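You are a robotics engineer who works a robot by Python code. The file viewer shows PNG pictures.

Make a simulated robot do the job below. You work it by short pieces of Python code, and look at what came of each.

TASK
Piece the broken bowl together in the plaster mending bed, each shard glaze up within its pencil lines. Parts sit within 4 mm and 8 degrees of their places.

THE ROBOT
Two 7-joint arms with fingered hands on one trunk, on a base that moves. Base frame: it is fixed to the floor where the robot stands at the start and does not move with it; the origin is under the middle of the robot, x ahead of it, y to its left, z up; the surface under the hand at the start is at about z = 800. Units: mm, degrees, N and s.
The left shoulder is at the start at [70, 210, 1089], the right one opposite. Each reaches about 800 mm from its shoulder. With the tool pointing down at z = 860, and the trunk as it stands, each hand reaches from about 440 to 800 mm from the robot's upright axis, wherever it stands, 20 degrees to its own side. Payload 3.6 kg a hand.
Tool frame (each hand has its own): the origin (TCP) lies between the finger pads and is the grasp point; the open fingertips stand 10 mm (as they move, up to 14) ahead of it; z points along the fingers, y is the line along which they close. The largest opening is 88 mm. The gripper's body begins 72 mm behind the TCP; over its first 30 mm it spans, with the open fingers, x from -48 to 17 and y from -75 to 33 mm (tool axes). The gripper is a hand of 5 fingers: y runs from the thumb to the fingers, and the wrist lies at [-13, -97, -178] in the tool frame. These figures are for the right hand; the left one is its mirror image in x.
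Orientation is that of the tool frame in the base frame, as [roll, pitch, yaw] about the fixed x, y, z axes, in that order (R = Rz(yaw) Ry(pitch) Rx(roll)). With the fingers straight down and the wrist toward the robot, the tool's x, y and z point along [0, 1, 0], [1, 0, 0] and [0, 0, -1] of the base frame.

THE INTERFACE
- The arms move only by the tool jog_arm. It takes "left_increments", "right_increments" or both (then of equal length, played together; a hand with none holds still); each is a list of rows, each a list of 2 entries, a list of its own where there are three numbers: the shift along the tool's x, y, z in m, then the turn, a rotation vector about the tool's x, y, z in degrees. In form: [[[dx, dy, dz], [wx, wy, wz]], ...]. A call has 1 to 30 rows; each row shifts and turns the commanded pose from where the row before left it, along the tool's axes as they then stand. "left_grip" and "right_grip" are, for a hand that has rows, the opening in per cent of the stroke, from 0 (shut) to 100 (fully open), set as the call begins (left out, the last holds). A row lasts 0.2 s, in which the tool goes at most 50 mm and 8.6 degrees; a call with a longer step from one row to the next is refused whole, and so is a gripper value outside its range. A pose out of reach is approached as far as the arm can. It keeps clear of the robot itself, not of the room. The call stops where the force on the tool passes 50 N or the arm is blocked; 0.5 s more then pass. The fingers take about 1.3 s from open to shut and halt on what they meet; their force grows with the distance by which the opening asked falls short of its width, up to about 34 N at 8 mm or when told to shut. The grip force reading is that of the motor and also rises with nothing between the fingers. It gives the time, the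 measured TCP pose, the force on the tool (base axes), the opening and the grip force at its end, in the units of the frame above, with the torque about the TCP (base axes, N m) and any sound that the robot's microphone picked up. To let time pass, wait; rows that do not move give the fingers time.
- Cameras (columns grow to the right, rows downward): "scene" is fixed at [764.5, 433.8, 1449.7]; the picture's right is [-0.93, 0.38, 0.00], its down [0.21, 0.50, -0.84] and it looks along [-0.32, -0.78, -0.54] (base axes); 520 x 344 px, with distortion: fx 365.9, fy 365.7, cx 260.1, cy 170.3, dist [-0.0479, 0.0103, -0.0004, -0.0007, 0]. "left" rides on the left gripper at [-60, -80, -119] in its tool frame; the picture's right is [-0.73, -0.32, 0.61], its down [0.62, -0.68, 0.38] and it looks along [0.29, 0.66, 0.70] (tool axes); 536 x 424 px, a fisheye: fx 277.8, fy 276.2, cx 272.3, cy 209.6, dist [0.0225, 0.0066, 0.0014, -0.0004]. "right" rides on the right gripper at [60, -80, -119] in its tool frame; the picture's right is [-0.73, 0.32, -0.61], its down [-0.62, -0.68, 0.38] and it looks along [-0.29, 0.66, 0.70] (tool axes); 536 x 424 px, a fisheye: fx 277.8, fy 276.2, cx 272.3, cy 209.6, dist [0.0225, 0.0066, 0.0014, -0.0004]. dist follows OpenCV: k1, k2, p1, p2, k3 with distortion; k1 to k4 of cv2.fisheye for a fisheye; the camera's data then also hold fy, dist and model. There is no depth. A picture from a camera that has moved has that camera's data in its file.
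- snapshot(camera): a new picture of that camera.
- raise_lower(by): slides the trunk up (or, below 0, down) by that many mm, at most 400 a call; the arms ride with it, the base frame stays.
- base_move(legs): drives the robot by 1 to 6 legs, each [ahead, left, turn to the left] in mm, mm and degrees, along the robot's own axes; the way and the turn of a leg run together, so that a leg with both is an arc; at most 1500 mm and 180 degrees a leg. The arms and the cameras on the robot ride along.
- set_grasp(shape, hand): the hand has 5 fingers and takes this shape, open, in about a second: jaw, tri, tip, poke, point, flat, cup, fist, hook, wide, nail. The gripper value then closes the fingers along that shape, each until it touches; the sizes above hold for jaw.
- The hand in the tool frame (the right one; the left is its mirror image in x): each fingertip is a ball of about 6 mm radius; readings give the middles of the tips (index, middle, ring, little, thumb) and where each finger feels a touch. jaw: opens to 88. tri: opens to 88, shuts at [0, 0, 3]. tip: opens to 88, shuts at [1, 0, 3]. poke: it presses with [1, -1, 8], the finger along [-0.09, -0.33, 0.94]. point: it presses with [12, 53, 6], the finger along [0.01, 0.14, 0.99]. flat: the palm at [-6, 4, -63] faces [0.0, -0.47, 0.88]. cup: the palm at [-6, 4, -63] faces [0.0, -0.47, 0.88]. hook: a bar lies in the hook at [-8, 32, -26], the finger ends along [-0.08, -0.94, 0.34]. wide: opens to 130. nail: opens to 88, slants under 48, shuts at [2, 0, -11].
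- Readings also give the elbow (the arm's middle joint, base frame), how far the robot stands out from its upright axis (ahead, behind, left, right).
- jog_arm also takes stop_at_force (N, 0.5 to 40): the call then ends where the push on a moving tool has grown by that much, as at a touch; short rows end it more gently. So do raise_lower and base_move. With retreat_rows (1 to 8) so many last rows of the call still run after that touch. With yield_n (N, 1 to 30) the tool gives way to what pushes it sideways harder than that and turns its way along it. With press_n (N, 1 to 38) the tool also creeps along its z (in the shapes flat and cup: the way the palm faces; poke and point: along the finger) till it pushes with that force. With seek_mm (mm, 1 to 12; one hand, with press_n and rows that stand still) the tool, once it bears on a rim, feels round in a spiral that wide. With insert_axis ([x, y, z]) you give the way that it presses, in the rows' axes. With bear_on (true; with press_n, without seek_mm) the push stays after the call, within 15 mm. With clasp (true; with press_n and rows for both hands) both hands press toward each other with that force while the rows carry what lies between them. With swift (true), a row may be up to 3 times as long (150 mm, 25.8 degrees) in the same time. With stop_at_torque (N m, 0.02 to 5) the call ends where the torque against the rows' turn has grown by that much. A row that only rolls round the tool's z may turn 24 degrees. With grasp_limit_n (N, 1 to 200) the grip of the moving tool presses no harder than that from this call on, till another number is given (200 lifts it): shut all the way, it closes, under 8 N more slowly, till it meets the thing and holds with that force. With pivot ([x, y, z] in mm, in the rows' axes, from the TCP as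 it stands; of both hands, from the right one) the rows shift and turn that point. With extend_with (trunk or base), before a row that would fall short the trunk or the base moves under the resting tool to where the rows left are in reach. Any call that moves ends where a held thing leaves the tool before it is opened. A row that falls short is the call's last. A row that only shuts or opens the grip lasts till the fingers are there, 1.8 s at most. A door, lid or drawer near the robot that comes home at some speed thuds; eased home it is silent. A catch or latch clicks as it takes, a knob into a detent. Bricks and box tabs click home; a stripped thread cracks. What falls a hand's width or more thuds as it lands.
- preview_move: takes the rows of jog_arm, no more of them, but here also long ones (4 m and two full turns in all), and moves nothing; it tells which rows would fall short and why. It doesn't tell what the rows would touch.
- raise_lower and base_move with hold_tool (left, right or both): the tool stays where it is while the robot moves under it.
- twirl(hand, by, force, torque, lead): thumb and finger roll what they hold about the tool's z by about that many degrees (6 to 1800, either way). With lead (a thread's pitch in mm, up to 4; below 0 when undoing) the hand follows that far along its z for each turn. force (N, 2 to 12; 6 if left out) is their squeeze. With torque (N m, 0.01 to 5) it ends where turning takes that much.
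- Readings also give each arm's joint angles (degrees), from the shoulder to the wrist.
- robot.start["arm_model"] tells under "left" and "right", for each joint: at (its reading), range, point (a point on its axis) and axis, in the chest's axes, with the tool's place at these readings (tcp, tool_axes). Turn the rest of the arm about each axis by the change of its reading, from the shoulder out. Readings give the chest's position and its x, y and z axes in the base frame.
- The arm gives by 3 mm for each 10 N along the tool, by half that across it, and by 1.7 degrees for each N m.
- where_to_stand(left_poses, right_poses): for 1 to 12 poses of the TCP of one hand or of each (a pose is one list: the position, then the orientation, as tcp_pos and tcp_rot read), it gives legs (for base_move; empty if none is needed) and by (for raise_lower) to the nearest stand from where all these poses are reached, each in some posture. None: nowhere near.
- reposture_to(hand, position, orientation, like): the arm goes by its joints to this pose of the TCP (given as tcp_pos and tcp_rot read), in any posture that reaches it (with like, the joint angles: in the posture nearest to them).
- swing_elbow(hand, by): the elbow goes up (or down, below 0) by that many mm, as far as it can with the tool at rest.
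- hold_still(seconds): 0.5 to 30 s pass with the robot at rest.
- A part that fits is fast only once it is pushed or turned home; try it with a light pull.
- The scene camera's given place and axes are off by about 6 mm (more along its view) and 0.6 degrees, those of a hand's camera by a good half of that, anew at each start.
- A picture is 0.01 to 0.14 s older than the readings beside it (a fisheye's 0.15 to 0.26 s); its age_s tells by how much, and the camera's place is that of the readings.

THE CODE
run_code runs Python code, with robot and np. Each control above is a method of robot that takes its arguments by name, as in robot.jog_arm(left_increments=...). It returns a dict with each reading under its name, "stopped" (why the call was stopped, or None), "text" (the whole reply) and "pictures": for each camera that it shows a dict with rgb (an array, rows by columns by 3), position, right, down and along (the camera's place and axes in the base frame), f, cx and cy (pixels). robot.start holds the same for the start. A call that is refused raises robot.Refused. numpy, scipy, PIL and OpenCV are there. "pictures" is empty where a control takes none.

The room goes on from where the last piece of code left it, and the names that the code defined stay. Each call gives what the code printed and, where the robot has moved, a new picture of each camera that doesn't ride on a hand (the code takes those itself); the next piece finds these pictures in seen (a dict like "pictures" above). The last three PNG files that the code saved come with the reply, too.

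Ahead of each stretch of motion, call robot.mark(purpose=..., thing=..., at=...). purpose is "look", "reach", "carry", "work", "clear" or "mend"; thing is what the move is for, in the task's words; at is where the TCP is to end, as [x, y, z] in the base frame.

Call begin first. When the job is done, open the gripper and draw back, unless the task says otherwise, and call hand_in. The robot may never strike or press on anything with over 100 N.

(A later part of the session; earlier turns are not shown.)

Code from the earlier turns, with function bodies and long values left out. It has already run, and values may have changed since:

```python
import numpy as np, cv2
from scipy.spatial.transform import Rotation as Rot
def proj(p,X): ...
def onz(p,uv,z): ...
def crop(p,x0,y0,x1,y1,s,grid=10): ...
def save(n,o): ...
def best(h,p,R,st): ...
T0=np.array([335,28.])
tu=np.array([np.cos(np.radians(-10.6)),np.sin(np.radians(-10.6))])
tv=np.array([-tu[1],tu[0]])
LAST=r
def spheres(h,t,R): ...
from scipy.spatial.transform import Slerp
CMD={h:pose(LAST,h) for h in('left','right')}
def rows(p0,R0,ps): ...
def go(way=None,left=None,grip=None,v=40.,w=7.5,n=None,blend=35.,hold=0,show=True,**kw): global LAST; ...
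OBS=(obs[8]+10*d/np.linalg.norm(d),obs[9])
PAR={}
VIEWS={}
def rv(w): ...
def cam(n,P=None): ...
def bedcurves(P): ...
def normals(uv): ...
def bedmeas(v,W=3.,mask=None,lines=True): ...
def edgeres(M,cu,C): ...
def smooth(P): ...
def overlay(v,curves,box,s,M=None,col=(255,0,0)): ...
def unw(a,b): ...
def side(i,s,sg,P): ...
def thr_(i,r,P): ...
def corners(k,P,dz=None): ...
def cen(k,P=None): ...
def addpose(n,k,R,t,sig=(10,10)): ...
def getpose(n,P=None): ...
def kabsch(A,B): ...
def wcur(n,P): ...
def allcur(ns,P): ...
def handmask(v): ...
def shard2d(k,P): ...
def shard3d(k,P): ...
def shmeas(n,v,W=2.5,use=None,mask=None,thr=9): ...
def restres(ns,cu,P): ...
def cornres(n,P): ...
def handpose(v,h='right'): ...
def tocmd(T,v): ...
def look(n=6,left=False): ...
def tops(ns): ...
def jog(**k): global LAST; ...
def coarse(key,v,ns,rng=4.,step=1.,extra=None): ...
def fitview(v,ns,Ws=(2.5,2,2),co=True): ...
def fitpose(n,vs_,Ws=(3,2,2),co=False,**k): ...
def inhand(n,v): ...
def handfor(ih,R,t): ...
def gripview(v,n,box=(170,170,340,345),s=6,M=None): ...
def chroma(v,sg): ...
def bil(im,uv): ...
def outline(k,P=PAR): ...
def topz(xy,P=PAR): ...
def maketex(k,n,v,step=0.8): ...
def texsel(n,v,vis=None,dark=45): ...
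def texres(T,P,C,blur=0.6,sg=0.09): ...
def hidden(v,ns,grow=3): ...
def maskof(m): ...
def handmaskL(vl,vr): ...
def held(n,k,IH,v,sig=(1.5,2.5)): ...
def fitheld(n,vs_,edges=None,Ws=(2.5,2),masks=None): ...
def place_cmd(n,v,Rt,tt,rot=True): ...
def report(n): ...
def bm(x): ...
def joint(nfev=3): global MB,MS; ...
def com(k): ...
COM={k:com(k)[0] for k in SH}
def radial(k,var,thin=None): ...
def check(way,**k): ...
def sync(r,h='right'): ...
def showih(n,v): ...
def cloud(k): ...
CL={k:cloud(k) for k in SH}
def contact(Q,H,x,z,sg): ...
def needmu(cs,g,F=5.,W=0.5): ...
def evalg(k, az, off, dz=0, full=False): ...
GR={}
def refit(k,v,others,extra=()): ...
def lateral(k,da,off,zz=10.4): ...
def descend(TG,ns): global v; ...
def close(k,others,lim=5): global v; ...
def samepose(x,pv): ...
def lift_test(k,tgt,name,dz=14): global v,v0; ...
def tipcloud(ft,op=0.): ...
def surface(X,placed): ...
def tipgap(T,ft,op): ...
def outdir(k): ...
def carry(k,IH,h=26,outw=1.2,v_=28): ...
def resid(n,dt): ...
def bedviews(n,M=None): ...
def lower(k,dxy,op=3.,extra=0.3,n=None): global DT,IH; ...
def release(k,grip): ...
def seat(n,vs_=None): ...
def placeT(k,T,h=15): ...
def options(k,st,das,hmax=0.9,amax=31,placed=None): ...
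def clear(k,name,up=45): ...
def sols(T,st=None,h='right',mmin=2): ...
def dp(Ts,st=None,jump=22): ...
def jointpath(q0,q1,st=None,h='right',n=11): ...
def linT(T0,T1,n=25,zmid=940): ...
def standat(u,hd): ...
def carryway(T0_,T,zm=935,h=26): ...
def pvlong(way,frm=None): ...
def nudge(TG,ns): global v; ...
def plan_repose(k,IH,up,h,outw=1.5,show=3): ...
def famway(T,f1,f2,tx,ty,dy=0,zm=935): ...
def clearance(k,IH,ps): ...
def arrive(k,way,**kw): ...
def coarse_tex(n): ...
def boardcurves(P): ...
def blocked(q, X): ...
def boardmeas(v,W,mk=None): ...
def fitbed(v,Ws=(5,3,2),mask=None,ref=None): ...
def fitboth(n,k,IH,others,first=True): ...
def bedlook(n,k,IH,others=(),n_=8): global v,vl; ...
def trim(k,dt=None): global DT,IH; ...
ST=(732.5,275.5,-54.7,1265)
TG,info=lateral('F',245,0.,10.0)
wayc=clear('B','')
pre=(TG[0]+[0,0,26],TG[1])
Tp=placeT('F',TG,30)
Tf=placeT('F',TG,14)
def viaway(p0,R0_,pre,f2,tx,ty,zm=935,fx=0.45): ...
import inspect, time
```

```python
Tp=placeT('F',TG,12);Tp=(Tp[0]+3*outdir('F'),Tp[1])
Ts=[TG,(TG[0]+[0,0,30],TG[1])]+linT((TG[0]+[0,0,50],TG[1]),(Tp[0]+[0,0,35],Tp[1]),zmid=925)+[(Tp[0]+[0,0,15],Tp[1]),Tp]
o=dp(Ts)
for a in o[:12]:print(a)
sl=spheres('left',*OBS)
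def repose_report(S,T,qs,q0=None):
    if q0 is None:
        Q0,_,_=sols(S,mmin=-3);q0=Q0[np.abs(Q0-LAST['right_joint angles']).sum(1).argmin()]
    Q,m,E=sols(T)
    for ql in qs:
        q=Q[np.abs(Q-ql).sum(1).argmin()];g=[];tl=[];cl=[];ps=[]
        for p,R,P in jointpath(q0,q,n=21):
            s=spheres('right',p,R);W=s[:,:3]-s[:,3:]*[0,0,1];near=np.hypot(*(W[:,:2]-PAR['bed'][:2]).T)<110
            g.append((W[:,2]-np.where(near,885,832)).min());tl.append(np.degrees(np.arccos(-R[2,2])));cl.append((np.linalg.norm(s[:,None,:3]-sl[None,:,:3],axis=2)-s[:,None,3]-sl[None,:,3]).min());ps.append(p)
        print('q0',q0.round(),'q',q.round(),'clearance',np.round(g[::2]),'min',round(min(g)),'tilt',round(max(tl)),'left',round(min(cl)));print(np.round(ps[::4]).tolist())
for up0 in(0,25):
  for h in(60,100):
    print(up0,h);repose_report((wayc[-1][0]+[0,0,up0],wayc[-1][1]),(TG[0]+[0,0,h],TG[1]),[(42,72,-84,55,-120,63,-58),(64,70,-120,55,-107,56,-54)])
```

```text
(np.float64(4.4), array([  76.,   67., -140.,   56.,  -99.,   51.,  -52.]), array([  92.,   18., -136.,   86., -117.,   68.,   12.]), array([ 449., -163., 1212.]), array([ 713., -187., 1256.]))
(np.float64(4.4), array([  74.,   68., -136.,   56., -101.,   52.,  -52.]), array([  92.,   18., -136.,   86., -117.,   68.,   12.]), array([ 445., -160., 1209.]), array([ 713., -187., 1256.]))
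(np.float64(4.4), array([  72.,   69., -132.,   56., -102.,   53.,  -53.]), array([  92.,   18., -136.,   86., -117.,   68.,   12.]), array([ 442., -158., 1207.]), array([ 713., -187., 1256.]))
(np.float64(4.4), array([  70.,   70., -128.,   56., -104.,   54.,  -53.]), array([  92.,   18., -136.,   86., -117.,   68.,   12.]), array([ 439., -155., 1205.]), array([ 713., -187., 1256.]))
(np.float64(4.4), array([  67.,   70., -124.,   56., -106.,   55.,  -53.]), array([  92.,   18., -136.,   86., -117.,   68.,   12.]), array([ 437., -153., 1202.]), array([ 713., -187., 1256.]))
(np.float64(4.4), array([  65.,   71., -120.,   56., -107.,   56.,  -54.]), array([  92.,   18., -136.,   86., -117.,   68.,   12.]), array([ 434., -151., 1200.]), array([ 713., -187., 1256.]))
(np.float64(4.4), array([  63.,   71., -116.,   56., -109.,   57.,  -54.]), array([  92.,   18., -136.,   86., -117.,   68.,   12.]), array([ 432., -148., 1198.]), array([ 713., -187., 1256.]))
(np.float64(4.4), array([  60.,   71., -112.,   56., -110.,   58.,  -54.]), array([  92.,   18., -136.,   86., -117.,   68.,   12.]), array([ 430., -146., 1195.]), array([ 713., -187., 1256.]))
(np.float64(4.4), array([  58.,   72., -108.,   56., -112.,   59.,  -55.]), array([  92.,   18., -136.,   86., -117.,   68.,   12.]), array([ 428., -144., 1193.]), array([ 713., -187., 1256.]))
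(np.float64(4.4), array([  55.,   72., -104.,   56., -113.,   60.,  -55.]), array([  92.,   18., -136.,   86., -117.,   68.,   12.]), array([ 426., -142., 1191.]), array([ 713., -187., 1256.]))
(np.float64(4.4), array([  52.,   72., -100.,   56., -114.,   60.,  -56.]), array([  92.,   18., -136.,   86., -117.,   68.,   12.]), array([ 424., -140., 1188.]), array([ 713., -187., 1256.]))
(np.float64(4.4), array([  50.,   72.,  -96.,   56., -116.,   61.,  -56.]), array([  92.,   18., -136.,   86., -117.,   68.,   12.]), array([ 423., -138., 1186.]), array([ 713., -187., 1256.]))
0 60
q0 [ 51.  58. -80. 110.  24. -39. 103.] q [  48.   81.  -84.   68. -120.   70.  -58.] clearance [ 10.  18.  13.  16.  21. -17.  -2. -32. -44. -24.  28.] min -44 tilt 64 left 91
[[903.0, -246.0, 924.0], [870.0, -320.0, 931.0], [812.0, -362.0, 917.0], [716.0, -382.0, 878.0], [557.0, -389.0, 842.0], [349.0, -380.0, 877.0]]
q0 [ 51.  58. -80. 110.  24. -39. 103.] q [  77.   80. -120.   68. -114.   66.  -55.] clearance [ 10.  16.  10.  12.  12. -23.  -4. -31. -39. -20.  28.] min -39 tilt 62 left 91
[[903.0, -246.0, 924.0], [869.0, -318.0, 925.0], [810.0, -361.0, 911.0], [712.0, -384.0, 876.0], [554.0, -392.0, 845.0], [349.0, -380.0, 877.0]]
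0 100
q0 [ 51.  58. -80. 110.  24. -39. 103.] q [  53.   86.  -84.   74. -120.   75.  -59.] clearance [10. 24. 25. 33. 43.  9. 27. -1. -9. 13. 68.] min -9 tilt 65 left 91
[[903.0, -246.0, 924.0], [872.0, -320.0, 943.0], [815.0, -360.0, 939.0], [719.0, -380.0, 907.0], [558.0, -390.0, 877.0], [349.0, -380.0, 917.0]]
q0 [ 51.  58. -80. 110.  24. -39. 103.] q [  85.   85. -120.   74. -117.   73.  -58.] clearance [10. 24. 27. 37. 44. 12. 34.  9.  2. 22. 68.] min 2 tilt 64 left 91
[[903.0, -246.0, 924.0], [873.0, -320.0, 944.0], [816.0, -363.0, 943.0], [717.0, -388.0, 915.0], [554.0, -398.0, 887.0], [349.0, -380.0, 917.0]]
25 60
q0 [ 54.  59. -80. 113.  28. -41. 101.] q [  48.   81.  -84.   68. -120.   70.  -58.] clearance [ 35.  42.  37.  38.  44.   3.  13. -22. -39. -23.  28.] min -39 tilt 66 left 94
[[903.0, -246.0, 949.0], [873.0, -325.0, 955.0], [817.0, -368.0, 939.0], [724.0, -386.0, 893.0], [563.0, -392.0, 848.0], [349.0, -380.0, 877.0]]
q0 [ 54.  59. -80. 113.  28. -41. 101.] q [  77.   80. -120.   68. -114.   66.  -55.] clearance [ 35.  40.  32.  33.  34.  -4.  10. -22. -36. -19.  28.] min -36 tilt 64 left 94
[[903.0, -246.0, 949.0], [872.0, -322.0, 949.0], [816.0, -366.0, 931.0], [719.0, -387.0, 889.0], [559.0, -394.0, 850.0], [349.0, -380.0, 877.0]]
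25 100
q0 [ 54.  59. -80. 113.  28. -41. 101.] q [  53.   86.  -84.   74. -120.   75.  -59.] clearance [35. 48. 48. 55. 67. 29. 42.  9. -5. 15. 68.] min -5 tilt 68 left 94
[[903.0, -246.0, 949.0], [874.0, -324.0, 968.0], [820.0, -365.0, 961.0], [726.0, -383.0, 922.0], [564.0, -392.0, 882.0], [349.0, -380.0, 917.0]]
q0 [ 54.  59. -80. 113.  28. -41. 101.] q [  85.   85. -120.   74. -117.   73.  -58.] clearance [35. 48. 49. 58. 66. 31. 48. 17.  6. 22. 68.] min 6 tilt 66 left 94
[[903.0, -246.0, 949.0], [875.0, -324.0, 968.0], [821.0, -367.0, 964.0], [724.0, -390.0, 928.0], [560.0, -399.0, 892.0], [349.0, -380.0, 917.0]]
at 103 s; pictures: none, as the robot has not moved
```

```python
def yawof(R):return np.degrees(np.arctan2(R[1,1],R[0,1]))
print('now',yawof(CMD['right'][1]))
CAND=[('F',245,0),('F',60,2),('F',115,-1),('F',300,11),('D',85,5),('D',265,-5),('A',265,3),('A',105,13),('E',115,-1),('E',135,1),('E',225,-2),('E',305,2)]
GT={}
for c in CAND:
    T,info=lateral(*c,10.0);Tq=placeT(c[0],T,12);GT[c]=(T,Tq)
    print(c,'pick yaw',round(yawof(T[1])),'place yaw',round(yawof(Tq[1])),info)
def job(c,st,zmid=925):
    T,Tq=GT[c];Ts=[T,(T[0]+[0,0,30],T[1])]+linT((T[0]+[0,0,50],T[1]),(Tq[0]+[0,0,35],Tq[1]),n=19,zmid=zmid)+[(Tq[0]+[0,0,15],Tq[1]),Tq]
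    return dp(Ts,st,jump=30)
for c in CAND:
    o=job(c,ST);print(c,o[0][:3] if o else None)
```

```text
now -69.37883294493773
('F', 245, 0) pick yaw -174 place yaw -150 {'ang': array([13., 17., 18.]), 'wd': np.float64(73.0), 'h': array([0.48, 0.7 , 0.74]), 'r': array([89.7, 62.9, 50.2]), 'y': array([-42.5,  40.1,  42.5])}
('F', 60, 2) pick yaw 0 place yaw 26 {'ang': array([21., 12., 20.]), 'wd': np.float64(71.3), 'h': array([0.83, 0.35, 1.  ]), 'r': array([55.7, 89.7, 89.7]), 'y': array([-41.7,  41.7,  34.6])}
('F', 115, -1) pick yaw 56 place yaw 73 {'ang': array([15., 24., 24.]), 'wd': np.float64(71.9), 'h': array([0.35, 0.78, 0.57]), 'r': array([89.7, 49.9, 62.7]), 'y': array([-42. ,  40.7,  42. ])}
('F', 300, 11) pick yaw -120 place yaw -102 {'ang': array([21., 21., 14.]), 'wd': np.float64(72.0), 'h': array([1.  , 0.43, 0.65]), 'r': array([43.8, 89.7, 64.1]), 'y': array([-42. ,  42. ,  12.1])}
('D', 85, 5) pick yaw -85 place yaw -72 {'ang': array([ 9., 11., 10.]), 'wd': np.float64(62.1), 'h': array([0.74, 0.52, 0.65]), 'r': array([70.8, 70. , 81.3]), 'y': array([-37. ,  35.4,  37. ])}
('D', 265, -5) pick yaw 95 place yaw 107 {'ang': array([ 6., 30., 32.]), 'wd': np.float64(61.8), 'h': array([0.7 , 0.7 , 0.43]), 'r': array([75.2, 77. , 67. ]), 'y': array([-36.9,  36.9,  34. ])}
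('A', 265, 3) pick yaw -17 place yaw 54 {'ang': array([17., 18., 17.]), 'wd': np.float64(62.0), 'h': array([0.48, 0.3 , 0.35]), 'r': array([66.7, 70.2, 57.6]), 'y': array([-37. ,  37. ,  33.8])}
('A', 105, 13) pick yaw -177 place yaw -109 {'ang': array([10., 19., 18.]), 'wd': np.float64(77.7), 'h': array([0.61, 0.39, 0.  ]), 'r': array([89.7, 63.9, 79.6]), 'y': array([-44.8,  41. ,  44.8])}
('E', 115, -1) pick yaw -170 place yaw -160 {'ang': array([16., 28., 27.]), 'wd': np.float64(77.6), 'h': array([0.35, 0.52, 0.22]), 'r': array([89.7, 50.2, 63.3]), 'y': array([-44.8,  41.9,  44.8])}
('E', 135, 1) pick yaw -150 place yaw -142 {'ang': array([29., 28., 29.]), 'wd': np.float64(71.0), 'h': array([1.  , 0.78, 0.39]), 'r': array([89.7, 39.7, 54.7]), 'y': array([-41.5,  41.5,  37.1])}
('E', 225, -2) pick yaw -60 place yaw -43 {'ang': array([30., 30., 22.]), 'wd': np.float64(69.8), 'h': array([1.  , 0.26, 0.78]), 'r': array([89.7, 56.3, 40.8]), 'y': array([-40.9,  38. ,  40.9])}
('E', 305, 2) pick yaw 20 place yaw 28 {'ang': array([26., 25., 17.]), 'wd': np.float64(74.7), 'h': array([0.61, 1.  , 0.35]), 'r': array([50.4, 89.7, 89.7]), 'y': array([-43.4,  37.5,  43.4])}
('F', 245, 0) (np.float64(4.3), array([  72.,   69., -132.,   56., -102.,   53.,  -53.]), array([  92.,   18., -136.,   87., -117.,   68.,   13.]))
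('F', 60, 2) None
('F', 115, -1) None
('F', 300, 11) (np.float64(9.6), array([-20.,  54.,  20.,  65.,  33., -43.,  47.]), array([  5.,   6., -12.,  99., -29., -55.,  74.]))
('D', 85, 5) None
('D', 265, -5) None
('A', 265, 3) None
('A', 105, 13) None
('E', 115, -1) None
('E', 135, 1) (np.float64(3.6), array([  83.,   60., -140.,   72.,   62.,  -54.,  134.]), array([  94.,   19., -136.,   80.,  109.,  -73.,  126.]))
('E', 225, -2) (np.float64(36.0), array([ 16.,  78., -56.,  70., 114., -13., -28.]), array([  73.,   54., -104.,  100.,   80.,  -39.,   47.]))
('E', 305, 2) None
at 103 s; pictures: none, as the robot has not moved
```

```python
print(T0,tu,tv,(np.array(ST[:2])-T0)@tu,(np.array(ST[:2])-T0)@tv, standat(350,-54.7))
def nat(T,st):
    Q,m,E=sols(T,st,mmin=-10)
    if len(Q)==0:return -99
    s=Q[:,4]+Q[:,6];ok=(s>-120)&((Q[:,5]<0)|(Q[:,4]>-60))
    ok&=~((Q[:,5]<-20)&(Q[:,6]<-100))
    return m[ok].max() if ok.any() else -99
t=time.time();c=('F',245,0);print(nat(GT[c][0],ST),nat(GT[c][1],ST),time.time()-t)
Q,m,E=sols(GT[c][1],ST,mmin=-30)
for q,mm in list(zip(Q,m))[::3]:print(q.round(),round(mm))
```

```text
[335.  28.] [ 0.98 -0.18] [0.18 0.98] 345.1888420102996 316.39716078307094 (np.float64(737.6186794417052), np.float64(276.6969087140891), -54.7)
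34.3116355447319 -6.630270014328374 0.017627954483032227
[  96.   13. -144.   87.   68.  -62. -164.] 3
[  90.   20. -132.   87.   60.  -71. -169.] 3
[  83.   25. -120.   87.   53.  -78. -174.] -2
[  75.   28. -108.   87.   46.  -84. -179.] -7
[ 67.  30. -96.  87.  38. -89. 175.] -8
[ 58.  30. -84.  87.  30. -93. 169.] -12
[ 50.  28. -72.  87.  22. -97. 162.] -16
[ 42.  25. -60.  87.  13. -99. 154.] -18
[  35.   20.  -48.   87.    3. -100.  146.] -19
[  29.   13.  -36.   87.   -9. -100.  136.] -19
[ 23.   5. -24.  87. -21. -97. 125.] -16
[ 20.  -6. -12.  87. -33. -92. 115.] -11
[  80.  -52.  116.   87. -108.  -23.   89.] -29
[  88.  -49.  128.   87. -120.  -18.   96.] -26
[  94.  -45.  140.   87. -144.  -13.  113.] -22
[  94.   16. -140.   87. -115.   65.   14.] 7
[  87.   22. -128.   87. -122.   73.   10.] 8
[  80.   26. -116.   87. -130.   80.    5.] 1
[  72.   29. -104.   87. -137.   86.   -1.] -5
[  64.   30.  -92.   87. -144.   91.   -7.] -10
[  56.   29.  -80.   87. -152.   95.  -13.] -14
[  47.   27.  -68.   87. -161.   98.  -20.] -17
[  40.   24.  -56.   87. -170.  100.  -28.] -19
[ 33.  18. -44.  87. 179. 101. -38.] -20
[ 27.  11. -32.  87. 167.  99. -48.] -18
[ 22.   1. -20.  87. 155.  96. -58.] -15
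[ 19.  -9.  -8.  87. 143.  90. -68.] -9
[ 83. -51. 120.  87.  68.  22. -89.] -28
[ 90. -48. 132.  87.  54.  16. -80.] -25
[ 96. -43. 144.  87.  24.  12. -57.] -20
[ -82.  169.   32.   87.   71.  -59. -163.] -22
[ -88.  162.   44.   87.   63.  -68. -167.] -22
[ -95.  156.   56.   87.   55.  -76. -172.] -29
[ -82.  169.   32.   87. -109.   59.   17.] -22
[ -88.  162.   44.   87. -117.   68.   13.] -22
[ -95.  156.   56.   87. -125.   76.    8.] -29
at 103 s; pictures: none, as the robot has not moved
```

```python
def stand(u,hd,dv,z):
    x,y,_=standat(u,hd);return (x+dv*tv[0],y+dv*tv[1],hd,z)
def lefthold(st):return best('left',*OBS,st)[0]
CS=[('F',245,0),('D',85,5),('A',265,3),('E',115,-1),('E',135,1),('E',225,-2)]
res=[];t=time.time()
for hd in(-70,-55,-40,-25):
  for u in(350,425,500,575):
    for dv in(0,50):
      for z in(1265,1320,1380):
        st=stand(u,hd,dv,z);mm=[(round(nat(GT[c][0],st)),round(nat(GT[c][1],st))) for c in CS]
        sc=min(min(mm[0]),min(mm[1]),min(mm[2]));res.append((sc,hd,u,dv,z,mm,round(lefthold(st))))
res.sort(key=lambda a:-a[0]);print(time.time()-t)
for a in res[:25]:print(a)
```

```text
7.17083215713501
(6, -25, 350, 50, 1265, [(19, 7), (24, 10), (12, 6), (35, 15), (33, 13), (35, 31)], -99)
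(4, -40, 425, 0, 1320, [(5, 4), (31, 15), (27, 11), (37, 7), (39, 11), (25, 33)], 9)
(3, -25, 350, 0, 1265, [(41, 3), (21, 6), (12, 12), (31, 9), (31, 7), (34, 22)], -99)
(3, -25, 350, 0, 1320, [(26, 3), (24, 11), (21, 15), (31, 11), (35, 13), (38, 30)], -99)
(3, -25, 425, 0, 1265, [(26, 3), (20, 8), (10, 12), (27, 11), (27, 12), (26, 17)], -11)
(1, -40, 350, 0, 1320, [(24, 1), (32, 13), (38, 7), (37, 7), (35, 11), (38, 40)], -99)
(0, -25, 425, 0, 1320, [(0, 3), (24, 15), (16, 19), (31, 11), (32, 13), (21, 26)], -99)
(-1, -40, 500, 0, 1265, [(1, -1), (23, 12), (12, 8), (37, 6), (35, 5), (22, 22)], 12)
(-3, -40, 350, 50, 1265, [(14, 0), (37, 11), (41, -3), (31, 7), (40, 7), (33, 41)], -99)
(-5, -55, 500, 0, 1265, [(3, -5), (37, 5), (36, 6), (39, 4), (37, 7), (25, 29)], 32)
(-6, -55, 350, 0, 1265, [(33, -6), (42, 6), (36, -4), (27, 1), (25, 8), (47, 42)], 35)
(-6, -55, 425, 0, 1320, [(-6, 2), (48, 14), (49, 3), (26, 7), (33, 11), (24, 43)], 33)
(-7, -55, 425, 0, 1265, [(25, -7), (47, 9), (44, 3), (32, 3), (31, 9), (39, 35)], 35)
(-7, -40, 350, 0, 1265, [(37, -7), (30, 6), (37, 7), (35, 3), (34, 9), (51, 32)], 0)
(-7, -40, 425, 0, 1265, [(28, -7), (24, 9), (25, 9), (35, 4), (37, 7), (40, 25)], 13)
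(-8, -70, 425, 0, 1265, [(16, -4), (55, 6), (43, -8), (23, 2), (23, 9), (35, 39)], 41)
(-99, -70, 350, 0, 1265, [(22, 0), (48, 7), (37, -99), (19, -99), (20, 6), (39, 39)], 39)
(-99, -70, 350, 0, 1320, [(-99, 3), (59, 10), (47, -99), (-99, -99), (21, 7), (24, 42)], 43)
(-99, -70, 350, 0, 1380, [(-99, 11), (48, 16), (61, -99), (-99, -99), (-99, 4), (-99, 44)], 42)
(-99, -70, 350, 50, 1265, [(-99, 7), (59, 11), (46, -99), (-99, -99), (10, 3), (13, 39)], 39)
(-99, -70, 350, 50, 1320, [(-99, 11), (52, 15), (57, -99), (-99, -99), (-99, 3), (-99, 40)], 37)
(-99, -70, 350, 50, 1380, [(-99, -6), (35, 20), (50, -99), (-99, -99), (-99, -99), (-99, 29)], 23)
(-99, -70, 425, 0, 1320, [(-99, 1), (53, 14), (53, -99), (6, 2), (27, 11), (17, 43)], 45)
(-99, -70, 425, 0, 1380, [(-99, 11), (36, 20), (55, -99), (-99, 1), (-99, 11), (-99, 46)], 46)
(-99, -70, 425, 50, 1265, [(-99, 3), (53, 12), (52, -99), (-99, -3), (18, 7), (2, 39)], 40)
at 103 s; pictures: none, as the robot has not moved
```

```python
res=[];t=time.time()
for hd in(-70,-62,-55,-47,-40,-33):
  for u in(350,400,450,500,550,600):
    for dv in(0,40,80):
      for z in(1290,1330,1370,1410,1450):
        st=stand(u,hd,dv,z);lh=lefthold(st)
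        if lh<5:continue
        f=nat(GT[CS[0]][1],st)
        if f<3:continue
        mm=[(round(nat(GT[c][0],st)),round(nat(GT[c][1],st))) for c in CS[1:]]
        sc=min(f,min(mm[0]),min(mm[1]),max(min(a) for a in mm[2:]),lh);res.append((round(sc),hd,u,dv,z,round(f),mm,round(lh)))
res.sort(key=lambda a:-a[0]);print(time.time()-t)
for a in res[:25]:print(a)
print(LAST['text'])
```

```text
11.453352928161621
(9, -47, 500, 0, 1330, 9, [(17, 20), (27, 11), (25, 8), (34, 11), (-99, 35)], 18)
(8, -47, 450, 0, 1370, 11, [(22, 21), (36, 8), (11, 11), (25, 15), (-99, 44)], 16)
(6, -62, 550, 0, 1330, 9, [(6, 21), (34, 6), (8, 7), (23, 11), (-99, 40)], 35)
(6, -55, 500, 0, 1330, 6, [(25, 20), (36, 7), (20, 7), (31, 11), (-99, 38)], 29)
(5, -47, 450, 0, 1330, 5, [(36, 18), (33, 9), (29, 7), (39, 12), (15, 37)], 19)
(5, -40, 450, 0, 1330, 5, [(31, 16), (26, 12), (33, 9), (41, 12), (14, 33)], 9)
(5, -40, 500, 0, 1330, 7, [(5, 19), (20, 13), (28, 9), (36, 12), (-99, 32)], 9)
(4, -55, 450, 0, 1330, 5, [(41, 18), (44, 4), (22, 7), (35, 11), (14, 42)], 32)
(4, -55, 500, 0, 1370, 13, [(4, 24), (37, 7), (-99, 10), (15, 15), (-99, 46)], 27)
(3, -62, 500, 0, 1330, 6, [(30, 19), (43, 3), (14, 7), (28, 11), (-99, 42)], 39)
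(3, -47, 400, 0, 1330, 3, [(39, 16), (41, 6), (30, 7), (35, 12), (26, 41)], 19)
(3, -47, 400, 0, 1370, 11, [(38, 19), (43, 3), (12, 9), (28, 15), (6, 48)], 9)
(2, -70, 550, 0, 1330, 7, [(15, 21), (39, 2), (-9, 7), (18, 11), (-99, 44)], 41)
(2, -55, 450, 0, 1370, 11, [(28, 21), (45, 2), (-4, 8), (20, 15), (-99, 49)], 29)
(2, -47, 450, 40, 1330, 8, [(26, 20), (34, 2), (0, 7), (21, 12), (-99, 45)], 6)
(1, -70, 600, 0, 1290, 3, [(1, 19), (31, 3), (14, 5), (26, 8), (-99, 36)], 39)
(1, -62, 500, 0, 1370, 12, [(13, 23), (42, 1), (-99, 8), (9, 14), (-99, 50)], 37)
(0, -55, 500, 40, 1290, 3, [(26, 17), (34, 0), (10, 4), (26, 10), (-99, 40)], 23)
(-1, -62, 450, 0, 1330, 5, [(44, 17), (52, -1), (15, 6), (30, 11), (11, 46)], 42)
(-1, -55, 400, 0, 1330, 4, [(51, 16), (53, -1), (22, 5), (32, 11), (24, 47)], 33)
(-1, -55, 500, 40, 1330, 10, [(9, 21), (35, -1), (-99, 7), (9, 11), (-99, 47)], 20)
(-2, -70, 500, 0, 1330, 6, [(34, 19), (48, -2), (2, 6), (23, 11), (-99, 44)], 44)
(-2, -62, 550, 40, 1290, 4, [(6, 18), (32, -2), (-99, 4), (15, 9), (-99, 42)], 30)
(-7, -55, 450, 40, 1330, 9, [(30, 20), (44, -7), (-99, 6), (14, 11), (-99, 48)], 22)
(-8, -62, 500, 40, 1330, 10, [(16, 21), (41, -8), (-99, 6), (-2, 11), (-99, 47)], 32)
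time: 102.5
left_tcp_pos: [1016.2, -207.0, 948.5]
left_tcp_rot: [-149.1, 32.0, 30.2]
left_contact_force: [0.6, 0.2, 0.6]
left_mean force: [-0.05, 0.0, 0.1]
left_wrist_torque: [0.05, -0.02, -0.02]
left_gripper_width: 87.8
left_finger_force: 0.0
left_shape: jaw
left_fingertips: [[-5.0, 49.4, 2.1], [8.6, 49.7, 2.5], [22.3, 50.6, -0.5], [36.2, 47.5, -15.7], [-0.3, -50.2, 0.4]]
left_joint angles: [77.3, 14.2, -97.8, 60.3, 108.7, -49.7, 32.6]
left_elbow: [1151.8, 128.4, 1194.0]
right_tcp_pos: [908.6, -243.4, 879.7]
right_tcp_rot: [-179.2, -33.6, 19.9]
right_contact_force: [-0.7, 0.7, 1.2]
right_mean force: [-0.41, 0.38, 0.39]
right_wrist_torque: [-0.02, 0.0, -0.03]
right_gripper_width: 79.5
right_finger_force: 0.1
right_shape: tri
right_fingertips: [[7.0, 46.1, 3.2], [-7.4, 46.1, 2.9], [-21.1, -6.0, -47.8], [-30.5, -6.6, -53.0], [-1.0, -46.1, 1.6]]
right_touch: [-, [-10.6, 48.2, 9.8], -, -, -]
right_joint angles: [47.5, 53.8, -81.2, 104.2, 16.9, -36.2, 106.9]
right_elbow: [502.0, -157.5, 1131.5]
right joints allow a turn about the tool's z of: [160.0, -140.0]
trunk travel left (down, up): [-803.0, 137.0]
robot x, y, heading: [735.2, 278.2, -54.7]
stands out: [635.0, 267.0, 327.0, 511.0]
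chest position: [732.1, 274.0, 1265.1]
chest axes: [[0.5779, -0.8161, -0.0027], [0.8161, 0.5779, 0.0009], [0.0008, -0.0027, 1.0]]
at 103 s; pictures: none, as the robot has not moved
```

```python
print(list(VIEWS.keys()))
P=robot.start['pictures'];print(P.keys())
import cv2
def up2(a,f=1.6):return cv2.resize(a,None,fx=f,fy=f,interpolation=cv2.INTER_CUBIC)
ims=[up2(P[k]['rgb']) for k in P]
H=max(i.shape[0] for i in ims)
save('a.png',np.hstack([np.pad(i,((0,H-i.shape[0]),(0,0),(0,0))) for i in ims]))
a=robot.snapshot(camera='left')['pictures']['left']['rgb'];b=robot.snapshot(camera='right')['pictures']['right']['rgb'];c=robot.snapshot(camera='scene')['pictures']['scene']['rgb']
ims=[up2(x,1.3) for x in(a,b,c)];H=max(i.shape[0] for i in ims)
save('b.png',np.hstack([np.pad(i,((0,H-i.shape[0]),(0,0),(0,0))) for i in ims]))
print(robot.start['text'])
```

```text
['S0', 'L0', 'R0', 'L1', 'L2', 'L3', 'R1', 'R2', 'R3', 'R4', 'R5', 'R6', 'R7', 'R8', 'L8', 'R9', 'R10', 'R11', 'R12', 'R13', 'L13', 'R14', 'L14', 'R15', 'L15', 'R16', 'R17', 'R18', 'R19', 'R20', 'R21', 'R22', 'R23', 'R24', 'R25', 'R26', 'R27', 'L27', 'R28', 'L28', 'R29', 'L29', 'R30', 'L30', 'R31', 'R32', 'R33', 'R34', 'R35', 'L35', 'R36', 'L36', 'R37', 'L37', 'R38', 'L38']
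dict_keys(['scene', 'right', 'left'])
time: 0.0
left_tcp_pos: [522.7, -39.7, 1144.0]
left_tcp_rot: [-179.8, -0.1, 90.1]
left_contact_force: [0.6, 0.6, 0.2]
left_wrist_torque: [0.0, 0.02, 0.01]
left_gripper_width: 87.8
left_finger_force: 0.0
left_shape: jaw
left_fingertips: [[-5.0, 49.4, 2.1], [8.6, 49.7, 2.5], [22.3, 50.6, -0.5], [36.2, 47.5, -15.7], [-0.3, -50.2, 0.4]]
left_joint angles: [131.5, 10.7, -100.6, 83.5, 95.5, -80.8, 72.0]
left_elbow: [299.5, 239.2, 1288.8]
right_tcp_pos: [384.2, -421.9, 1144.6]
right_tcp_rot: [-179.9, 0.0, 89.9]
right_contact_force: [0.2, -0.3, -0.8]
right_wrist_torque: [0.01, 0.0, -0.01]
right_gripper_width: 87.4
right_finger_force: 0.1
right_shape: jaw
right_fingertips: [[4.6, 48.5, 2.0], [-8.5, 50.3, 2.7], [-23.0, 49.9, -0.3], [-36.3, 48.4, -16.4], [0.1, -49.8, 1.1]]
right_joint angles: [34.6, 115.9, -6.1, 110.8, 111.9, -73.5, 16.7]
right_elbow: [19.0, -487.6, 1215.5]
trunk travel left (down, up): [-625.0, 315.0]
robot x, y, heading: [-2.6, -0.1, -0.2]
stands out: [586.0, 267.0, 302.0, 561.0]
chest position: [2.9, -1.5, 1088.5]
chest axes: [[1.0, 0.0, -0.002], [0.0, 1.0, 0.0016], [0.002, -0.0016, 1.0]]
at 103 s; pictures: none, as the robot has not moved
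```

```python
K='F';TG,info=lateral('F',245,0,10.0);pre=(TG[0]+[0,0,26],TG[1])
p1,R1=wayc[-1]
way2=viaway(p1,R1,pre,0.5,0,0,zm=930)
ok=pvlong(wayc+way2+[TG])
if ok:
    robot.mark(purpose='clear',thing='placed shard',at=[float(a) for a in wayc[-1][0]])
    r=go(wayc,v=25,blend=8)
    if not r['stopped'] and check(way2):
        robot.mark(purpose='reach',thing='flared wall shard',at=[float(a) for a in TG[0]])
        r=go(way2,grip=100,hold=1)
        v=look();NS=['tF','tE','tD'];M=fitview(v,NS)
        save('a.png',up2(VIEWS[v]['rgb'],2));print(LAST['right_joint angles'])
```

```text
every row is in reach
right meas-cmd [0.1 2.1 1.1] [ 0.2  -0.1  -0.28]
t 103.8 stopped None {'right_tcp_pos': [902.8, -243.6, 925.1], 'right_tcp_rot': [-179.2, -33.6, 19.9], 'right_contact_force': [0.0, -0.4, 0.2], 'right_wrist_torque': [0.01, 0.01, -0.01], 'right_gripper_width': 80.2, 'right_finger_force': 0.0, 'right_shape': 'tri', 'right_fingertips': [[7.0, 46.1, 3.2], [-7.3, 47.6, 3.4], [-21.1, -5.0, -47.0], [-30.0, -6.9, -52.0], [-1.0, -46.1, 1.6]], 'right_joint angles': [52.5, 57.7, -81.8, 110.7, 22.9, -39.8, 104.8], 'right_elbow': [490.3, -165.0, 1155.1], "right joints allow a turn about the tool's z of": [160.0, -350.0], 'chest position': [732.8, 274.2, 1267.9]}
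every row is in reach
right meas-cmd [-1.   1.6 -0.2] [0.2  0.02 0.1 ]
t 108.2 stopped None {'right_tcp_pos': [347.9, -378.2, 842.3], 'right_tcp_rot': [179.7, 0.2, -84.4], 'right_contact_force': [-0.1, 0.4, -0.5], 'right_wrist_torque': [0.0, -0.01, 0.0], 'right_gripper_width': 81.4, 'right_finger_force': 0.0, 'right_shape': 'tri', 'right_fingertips': [[7.4, 49.4, 2.3], [-6.6, 50.2, 2.8], [-21.1, -5.0, -47.0], [-30.0, -6.9, -52.0], [-0.6, -49.9, 1.0]], 'right_joint angles': [42.4, 77.2, -81.5, 63.7, 59.0, -66.7, 123.6], 'right_elbow': [401.2, -125.6, 1199.1], "right joints allow a turn about the tool's z of": [40.0, -130.0], 'chest position': [732.2, 274.6, 1267.6]}
R39 rms 0.58 n 292 [-0.64  1.19  0.96 -0.23 -0.03  0.01]
[42.4, 77.2, -81.5, 63.7, 59.0, -66.7, 123.6]
at 112 s; pictures: scene, a.png
```

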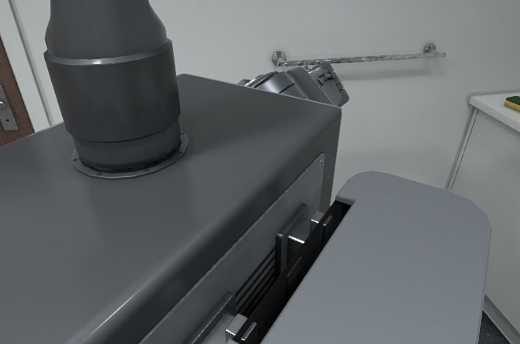

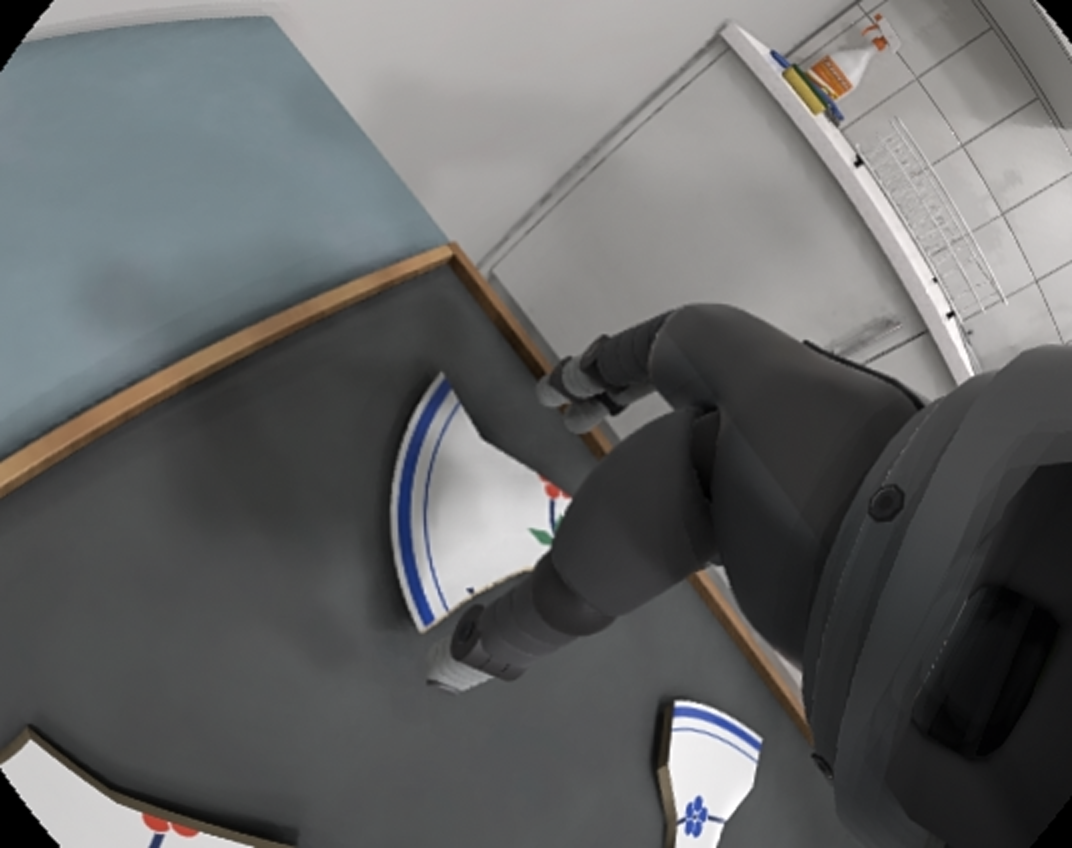

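```python
refit('F',v,['tE','tD']);maketex('F','tF',v)
TG,info=lateral('F',245,0,10.0);print(TG[0],info)
print([k for k in PAR if not k.startswith('v_')])
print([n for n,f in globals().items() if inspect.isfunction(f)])
```

```text
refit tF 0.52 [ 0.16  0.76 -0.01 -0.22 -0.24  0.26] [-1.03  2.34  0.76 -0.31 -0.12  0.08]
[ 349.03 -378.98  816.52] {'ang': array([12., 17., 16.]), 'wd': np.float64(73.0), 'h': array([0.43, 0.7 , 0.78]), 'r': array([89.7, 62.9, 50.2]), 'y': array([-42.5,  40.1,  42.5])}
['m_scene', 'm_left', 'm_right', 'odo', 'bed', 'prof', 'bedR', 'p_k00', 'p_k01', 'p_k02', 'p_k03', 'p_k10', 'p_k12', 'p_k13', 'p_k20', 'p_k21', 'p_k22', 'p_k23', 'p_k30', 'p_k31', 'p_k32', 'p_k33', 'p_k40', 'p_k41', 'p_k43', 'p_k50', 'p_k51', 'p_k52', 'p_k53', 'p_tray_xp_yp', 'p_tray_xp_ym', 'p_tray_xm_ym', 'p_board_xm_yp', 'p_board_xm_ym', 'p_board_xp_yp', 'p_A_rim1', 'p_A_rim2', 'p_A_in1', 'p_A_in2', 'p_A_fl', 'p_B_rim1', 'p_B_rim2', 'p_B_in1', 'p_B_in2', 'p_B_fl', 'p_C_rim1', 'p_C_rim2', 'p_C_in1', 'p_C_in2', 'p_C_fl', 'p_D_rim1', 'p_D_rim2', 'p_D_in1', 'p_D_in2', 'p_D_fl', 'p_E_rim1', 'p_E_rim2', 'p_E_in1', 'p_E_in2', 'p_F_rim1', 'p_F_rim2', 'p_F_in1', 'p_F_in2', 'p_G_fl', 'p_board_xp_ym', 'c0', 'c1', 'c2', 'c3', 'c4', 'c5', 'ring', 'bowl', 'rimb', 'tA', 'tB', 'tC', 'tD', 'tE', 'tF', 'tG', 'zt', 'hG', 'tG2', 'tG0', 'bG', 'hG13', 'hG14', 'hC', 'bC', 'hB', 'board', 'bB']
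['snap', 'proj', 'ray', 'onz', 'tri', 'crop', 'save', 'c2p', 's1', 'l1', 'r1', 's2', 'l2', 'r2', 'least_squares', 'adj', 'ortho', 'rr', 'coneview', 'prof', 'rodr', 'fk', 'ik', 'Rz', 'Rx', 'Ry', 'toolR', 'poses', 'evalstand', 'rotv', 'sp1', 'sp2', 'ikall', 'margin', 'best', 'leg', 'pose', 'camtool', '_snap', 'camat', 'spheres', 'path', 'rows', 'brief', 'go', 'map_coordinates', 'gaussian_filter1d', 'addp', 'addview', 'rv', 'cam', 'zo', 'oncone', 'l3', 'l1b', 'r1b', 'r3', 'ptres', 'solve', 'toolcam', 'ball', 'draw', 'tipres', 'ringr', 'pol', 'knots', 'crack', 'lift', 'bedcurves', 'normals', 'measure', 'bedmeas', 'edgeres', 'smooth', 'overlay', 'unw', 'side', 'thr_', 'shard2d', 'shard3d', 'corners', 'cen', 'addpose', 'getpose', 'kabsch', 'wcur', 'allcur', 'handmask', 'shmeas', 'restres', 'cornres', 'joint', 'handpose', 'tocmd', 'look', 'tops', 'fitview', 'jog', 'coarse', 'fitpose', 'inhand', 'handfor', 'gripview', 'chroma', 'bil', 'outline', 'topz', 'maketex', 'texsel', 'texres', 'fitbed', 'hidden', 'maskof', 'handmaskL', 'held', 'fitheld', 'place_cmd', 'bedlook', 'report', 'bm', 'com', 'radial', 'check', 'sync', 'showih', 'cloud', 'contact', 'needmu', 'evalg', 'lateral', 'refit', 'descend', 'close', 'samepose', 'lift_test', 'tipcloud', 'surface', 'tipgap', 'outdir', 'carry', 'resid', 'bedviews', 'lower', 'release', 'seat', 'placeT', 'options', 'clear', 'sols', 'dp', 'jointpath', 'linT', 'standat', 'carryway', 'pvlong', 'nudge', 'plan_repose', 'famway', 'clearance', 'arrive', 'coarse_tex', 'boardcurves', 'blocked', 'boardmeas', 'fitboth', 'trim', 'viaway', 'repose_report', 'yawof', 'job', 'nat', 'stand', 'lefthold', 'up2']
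at 112 s; pictures: none, as the robot has not moved
```

```python
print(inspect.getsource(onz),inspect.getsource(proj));print(PAR['p_tray_xp_yp'],PAR['p_tray_xp_ym'],PAR['p_tray_xm_ym'])
q=cam(v)
for px in[(456,272),(500,335),(700,595),(790,715)]:
    print(px,[onz(q,np.array(px)/2.,z).round(1) for z in(806.5,PAR['p_tray_xm_ym'][2])])
for px in[(462,245),(520,325),(720,580),(800,690)]:
    print('outer',px,[onz(q,np.array(px)/2.,z).round(1) for z in(PAR['p_tray_xm_ym'][2],)])
ft=np.array(LAST['right_fingertips']);print((ft@TG[1].T+TG[0]).round(1))
```

```text
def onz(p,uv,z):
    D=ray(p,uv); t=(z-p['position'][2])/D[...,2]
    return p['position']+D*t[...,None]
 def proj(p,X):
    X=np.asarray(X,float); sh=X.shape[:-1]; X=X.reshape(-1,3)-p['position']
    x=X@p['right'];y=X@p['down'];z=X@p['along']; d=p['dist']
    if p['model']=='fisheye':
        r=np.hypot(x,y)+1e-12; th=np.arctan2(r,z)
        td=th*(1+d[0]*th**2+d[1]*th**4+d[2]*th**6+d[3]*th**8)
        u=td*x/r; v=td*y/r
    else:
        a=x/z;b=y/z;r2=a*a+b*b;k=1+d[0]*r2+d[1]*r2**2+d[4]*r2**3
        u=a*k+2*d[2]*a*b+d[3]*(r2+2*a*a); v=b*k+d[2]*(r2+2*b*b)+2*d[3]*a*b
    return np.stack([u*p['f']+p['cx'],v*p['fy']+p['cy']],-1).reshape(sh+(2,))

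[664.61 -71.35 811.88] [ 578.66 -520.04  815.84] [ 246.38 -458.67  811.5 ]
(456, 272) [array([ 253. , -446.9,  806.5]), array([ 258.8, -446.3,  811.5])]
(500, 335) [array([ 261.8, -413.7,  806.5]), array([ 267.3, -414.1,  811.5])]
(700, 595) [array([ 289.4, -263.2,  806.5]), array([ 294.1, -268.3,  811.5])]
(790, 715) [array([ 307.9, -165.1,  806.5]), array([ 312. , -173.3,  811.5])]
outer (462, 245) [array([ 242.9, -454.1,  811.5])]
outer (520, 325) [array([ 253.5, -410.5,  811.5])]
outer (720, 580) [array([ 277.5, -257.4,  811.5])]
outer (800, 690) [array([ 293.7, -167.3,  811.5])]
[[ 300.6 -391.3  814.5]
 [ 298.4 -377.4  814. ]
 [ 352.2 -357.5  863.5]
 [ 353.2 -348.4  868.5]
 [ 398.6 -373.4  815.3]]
at 112 s; pictures: none, as the robot has not moved
```

```python
err=descend(TG,['tF','tE','tD']);print(LAST.get('right_touch'),LAST['right_mean force'] if 'right_mean force' in LAST else LAST['right_contact_force'])
save('a.png',crop(VIEWS[v],160,160,360,380,4.6))
```

```text
right meas-cmd [0.  0.4 0.9] [ 0.09 -0.06  0.03]
t 115.4 stopped None {'right_tcp_pos': [350.1, -380.8, 818.2], 'right_tcp_rot': [179.7, 0.2, -84.4], 'right_contact_force': [0.0, -0.3, 0.4], 'right_wrist_torque': [0.0, 0.01, 0.01], 'right_gripper_width': 81.4, 'right_finger_force': 0.0, 'right_shape': 'tri', 'right_fingertips': [[7.4, 49.4, 2.3], [-6.6, 50.2, 2.8], [-21.1, -5.0, -47.0], [-30.0, -6.9, -52.0], [-0.6, -49.9, 1.0]], 'right_joint angles': [40.7, 72.8, -81.6, 57.7, 59.2, -64.1, 123.1], 'right_elbow': [413.8, -131.8, 1182.5], "right joints allow a turn about the tool's z of": [30.0, -130.0], 'chest position': [732.2, 274.5, 1267.6]}
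R40 rms 0.5 n 253 [-0.88  2.05  0.85 -0.24 -0.14  0.12]
hand-target (tool axes) [ 0.59 -0.65 -0.67] [-0.07 -0.14 -0.09] z over tray [10.67]
None [0.0, -0.3, 0.4]
at 119 s; pictures: scene, a.png
```

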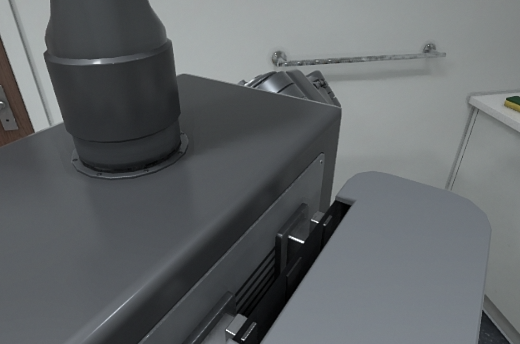

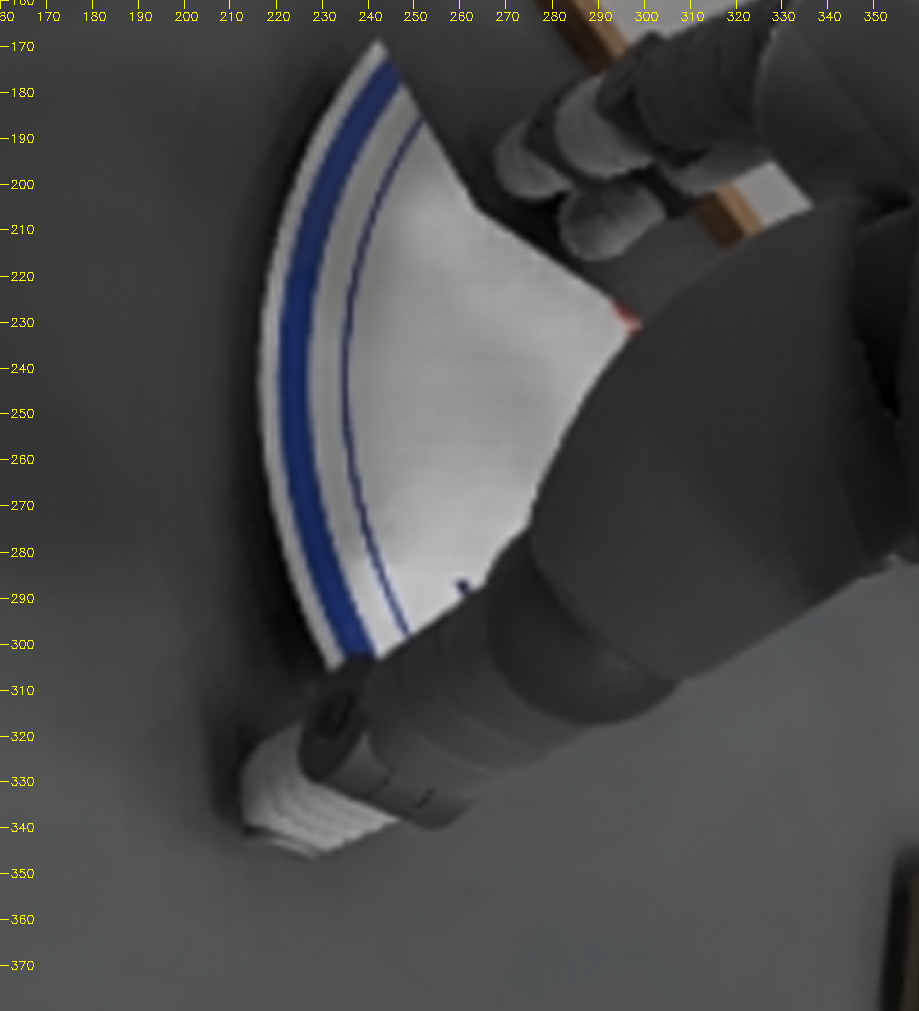

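```python
for off in(-3,-2,-1,0,1,2,3):print(off,lateral('F',245,off,10.0)[1])
def topview(k,T,offs=None,S=7):
    R,t=getpose('t'+k);X=(CL[k][0]@R.T+t-T[0])@T[1];im=np.full((110*S,110*S,3),40,np.uint8)
    P=lambda x,y:(int((55+x)*S),int((55-y)*S))
    hgt=(CL[k][0]@R.T+t)[:,2]-PAR['zt'][0]
    for i in np.argsort(hgt):
        g=int(np.clip(60+hgt[i]*13,0,255));cv2.circle(im,P(*X[i,:2]),1,(g,g,g),-1)
    a0=radial(k,'in')[1]['az']
    for f in np.array(LAST['right_fingertips'])[[0,1,4]]:cv2.circle(im,P(*f[:2]),6*S,(255,80,80),1);cv2.line(im,P(f[0],f[1]),P(f[0],f[1]*0.6),(255,80,80),1)
    c=(R@COM[k]+t-T[0])@T[1];cv2.circle(im,P(*c[:2]),5,(0,255,0),-1)
    return im
save('a.png',topview('F',handpose(v)))
```

```text
-3 {'ang': array([42., 40., 25.]), 'wd': np.float64(71.8), 'h': array([0.7 , 0.65, 0.74]), 'r': array([89.7, 65.5, 52.8]), 'y': array([-41.9,  39.4,  41.9])}
-2 {'ang': array([29., 27., 18.]), 'wd': np.float64(72.4), 'h': array([0.61, 0.65, 0.74]), 'r': array([89.7, 64.7, 52. ]), 'y': array([-42.2,  39.8,  42.2])}
-1 {'ang': array([18., 17., 17.]), 'wd': np.float64(72.8), 'h': array([0.52, 0.7 , 0.78]), 'r': array([89.7, 63.7, 51. ]), 'y': array([-42.4,  40. ,  42.4])}
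0 {'ang': array([12., 17., 16.]), 'wd': np.float64(73.0), 'h': array([0.43, 0.7 , 0.78]), 'r': array([89.7, 62.9, 50.2]), 'y': array([-42.5,  40.1,  42.5])}
1 {'ang': array([15., 19., 18.]), 'wd': np.float64(73.0), 'h': array([0.35, 0.7 , 0.78]), 'r': array([89.7, 61.9, 49.2]), 'y': array([-42.5,  40.1,  42.5])}
2 {'ang': array([22., 17., 21.]), 'wd': np.float64(72.9), 'h': array([0.26, 0.7 , 0.78]), 'r': array([89.6, 61.1, 48.4]), 'y': array([-42.4,  40. ,  42.4])}
3 {'ang': array([34., 19., 34.]), 'wd': np.float64(72.5), 'h': array([0.17, 0.7 , 0.78]), 'r': array([89.6, 60.3, 47.6]), 'y': array([-42.3,  39.8,  42.3])}
at 119 s; pictures: a.png
```

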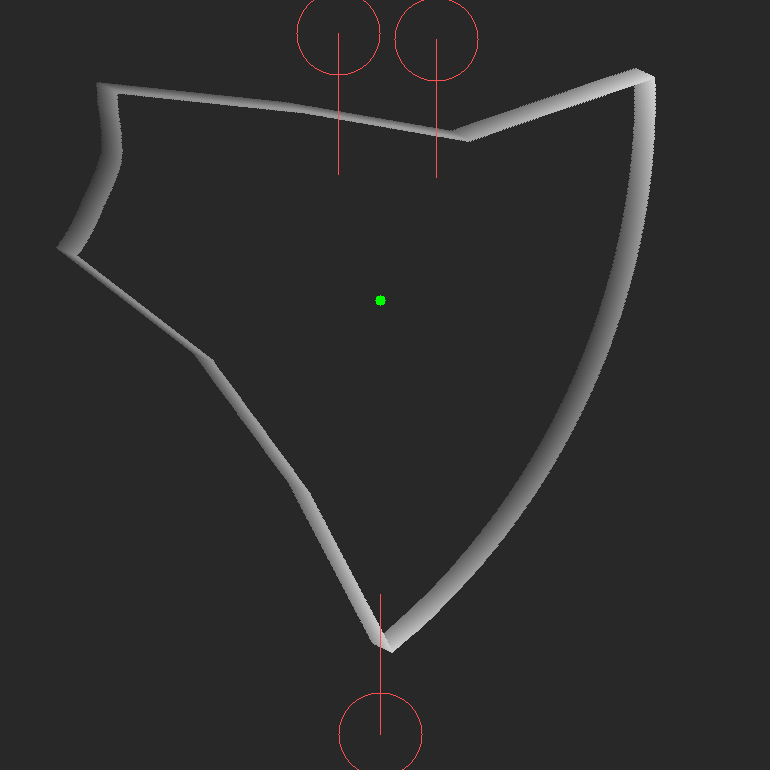

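```python
TGn,_=lateral('F',245,0.7,10.0)
err=nudge(TGn,['tF','tE','tD'])
if abs(err[0])<0.8 and abs(err[2])<0.6:
    close('F',['tE','tD'])
```

```text
R41 rms 0.5 n 254 [-0.66  1.7   0.58 -0.24 -0.17  0.01]
hand-target (tool axes) [ 0.48 -0.38 -0.35] z over tray [10.35] None [-1.1, 0.4, 0.6]
t 128.7 stopped None {'right_tcp_pos': [349.4, -380.4, 817.6], 'right_tcp_rot': [179.7, 0.2, -84.4], 'right_contact_force': [0.2, -0.1, 0.6], 'right_mean force': [-0.22, 0.13, -0.03], 'right_wrist_torque': [0.0, -0.01, -0.02], 'right_gripper_width': 53.2, 'right_finger_force': 0.1, 'right_shape': 'tri', 'right_fingertips': [[6.8, 30.2, 2.8], [-6.0, 29.6, 2.6], [-21.1, -5.0, -47.0], [-30.0, -6.9, -52.0], [-0.1, -36.1, 3.7]], 'right_touch': [None, None, None, None, [3.6, -31.9, 4.9]], 'right_joint angles': [40.5, 72.9, -81.6, 57.9, 59.1, -64.0, 123.3], 'right_elbow': [415.2, -132.5, 1180.7], "right joints allow a turn about the tool's z of": [30.0, -130.0], 'chest position': [732.2, 274.6, 1267.6]}
R42 rms 0.48 n 144 [-0.86  2.19  0.98 -0.37 -0.22 -0.01]
hF rms 1.23 edges 32 texels [35] [ 1.1  -5.29  0.1  -6.74 -9.32 -4.79] sd [0.17 0.11 0.2  0.38 0.27 0.27]
moved [ 2.97 -6.8  -0.39 -7.81 -7.59 -5.49]
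at 129 s; pictures: scene, a.png
```

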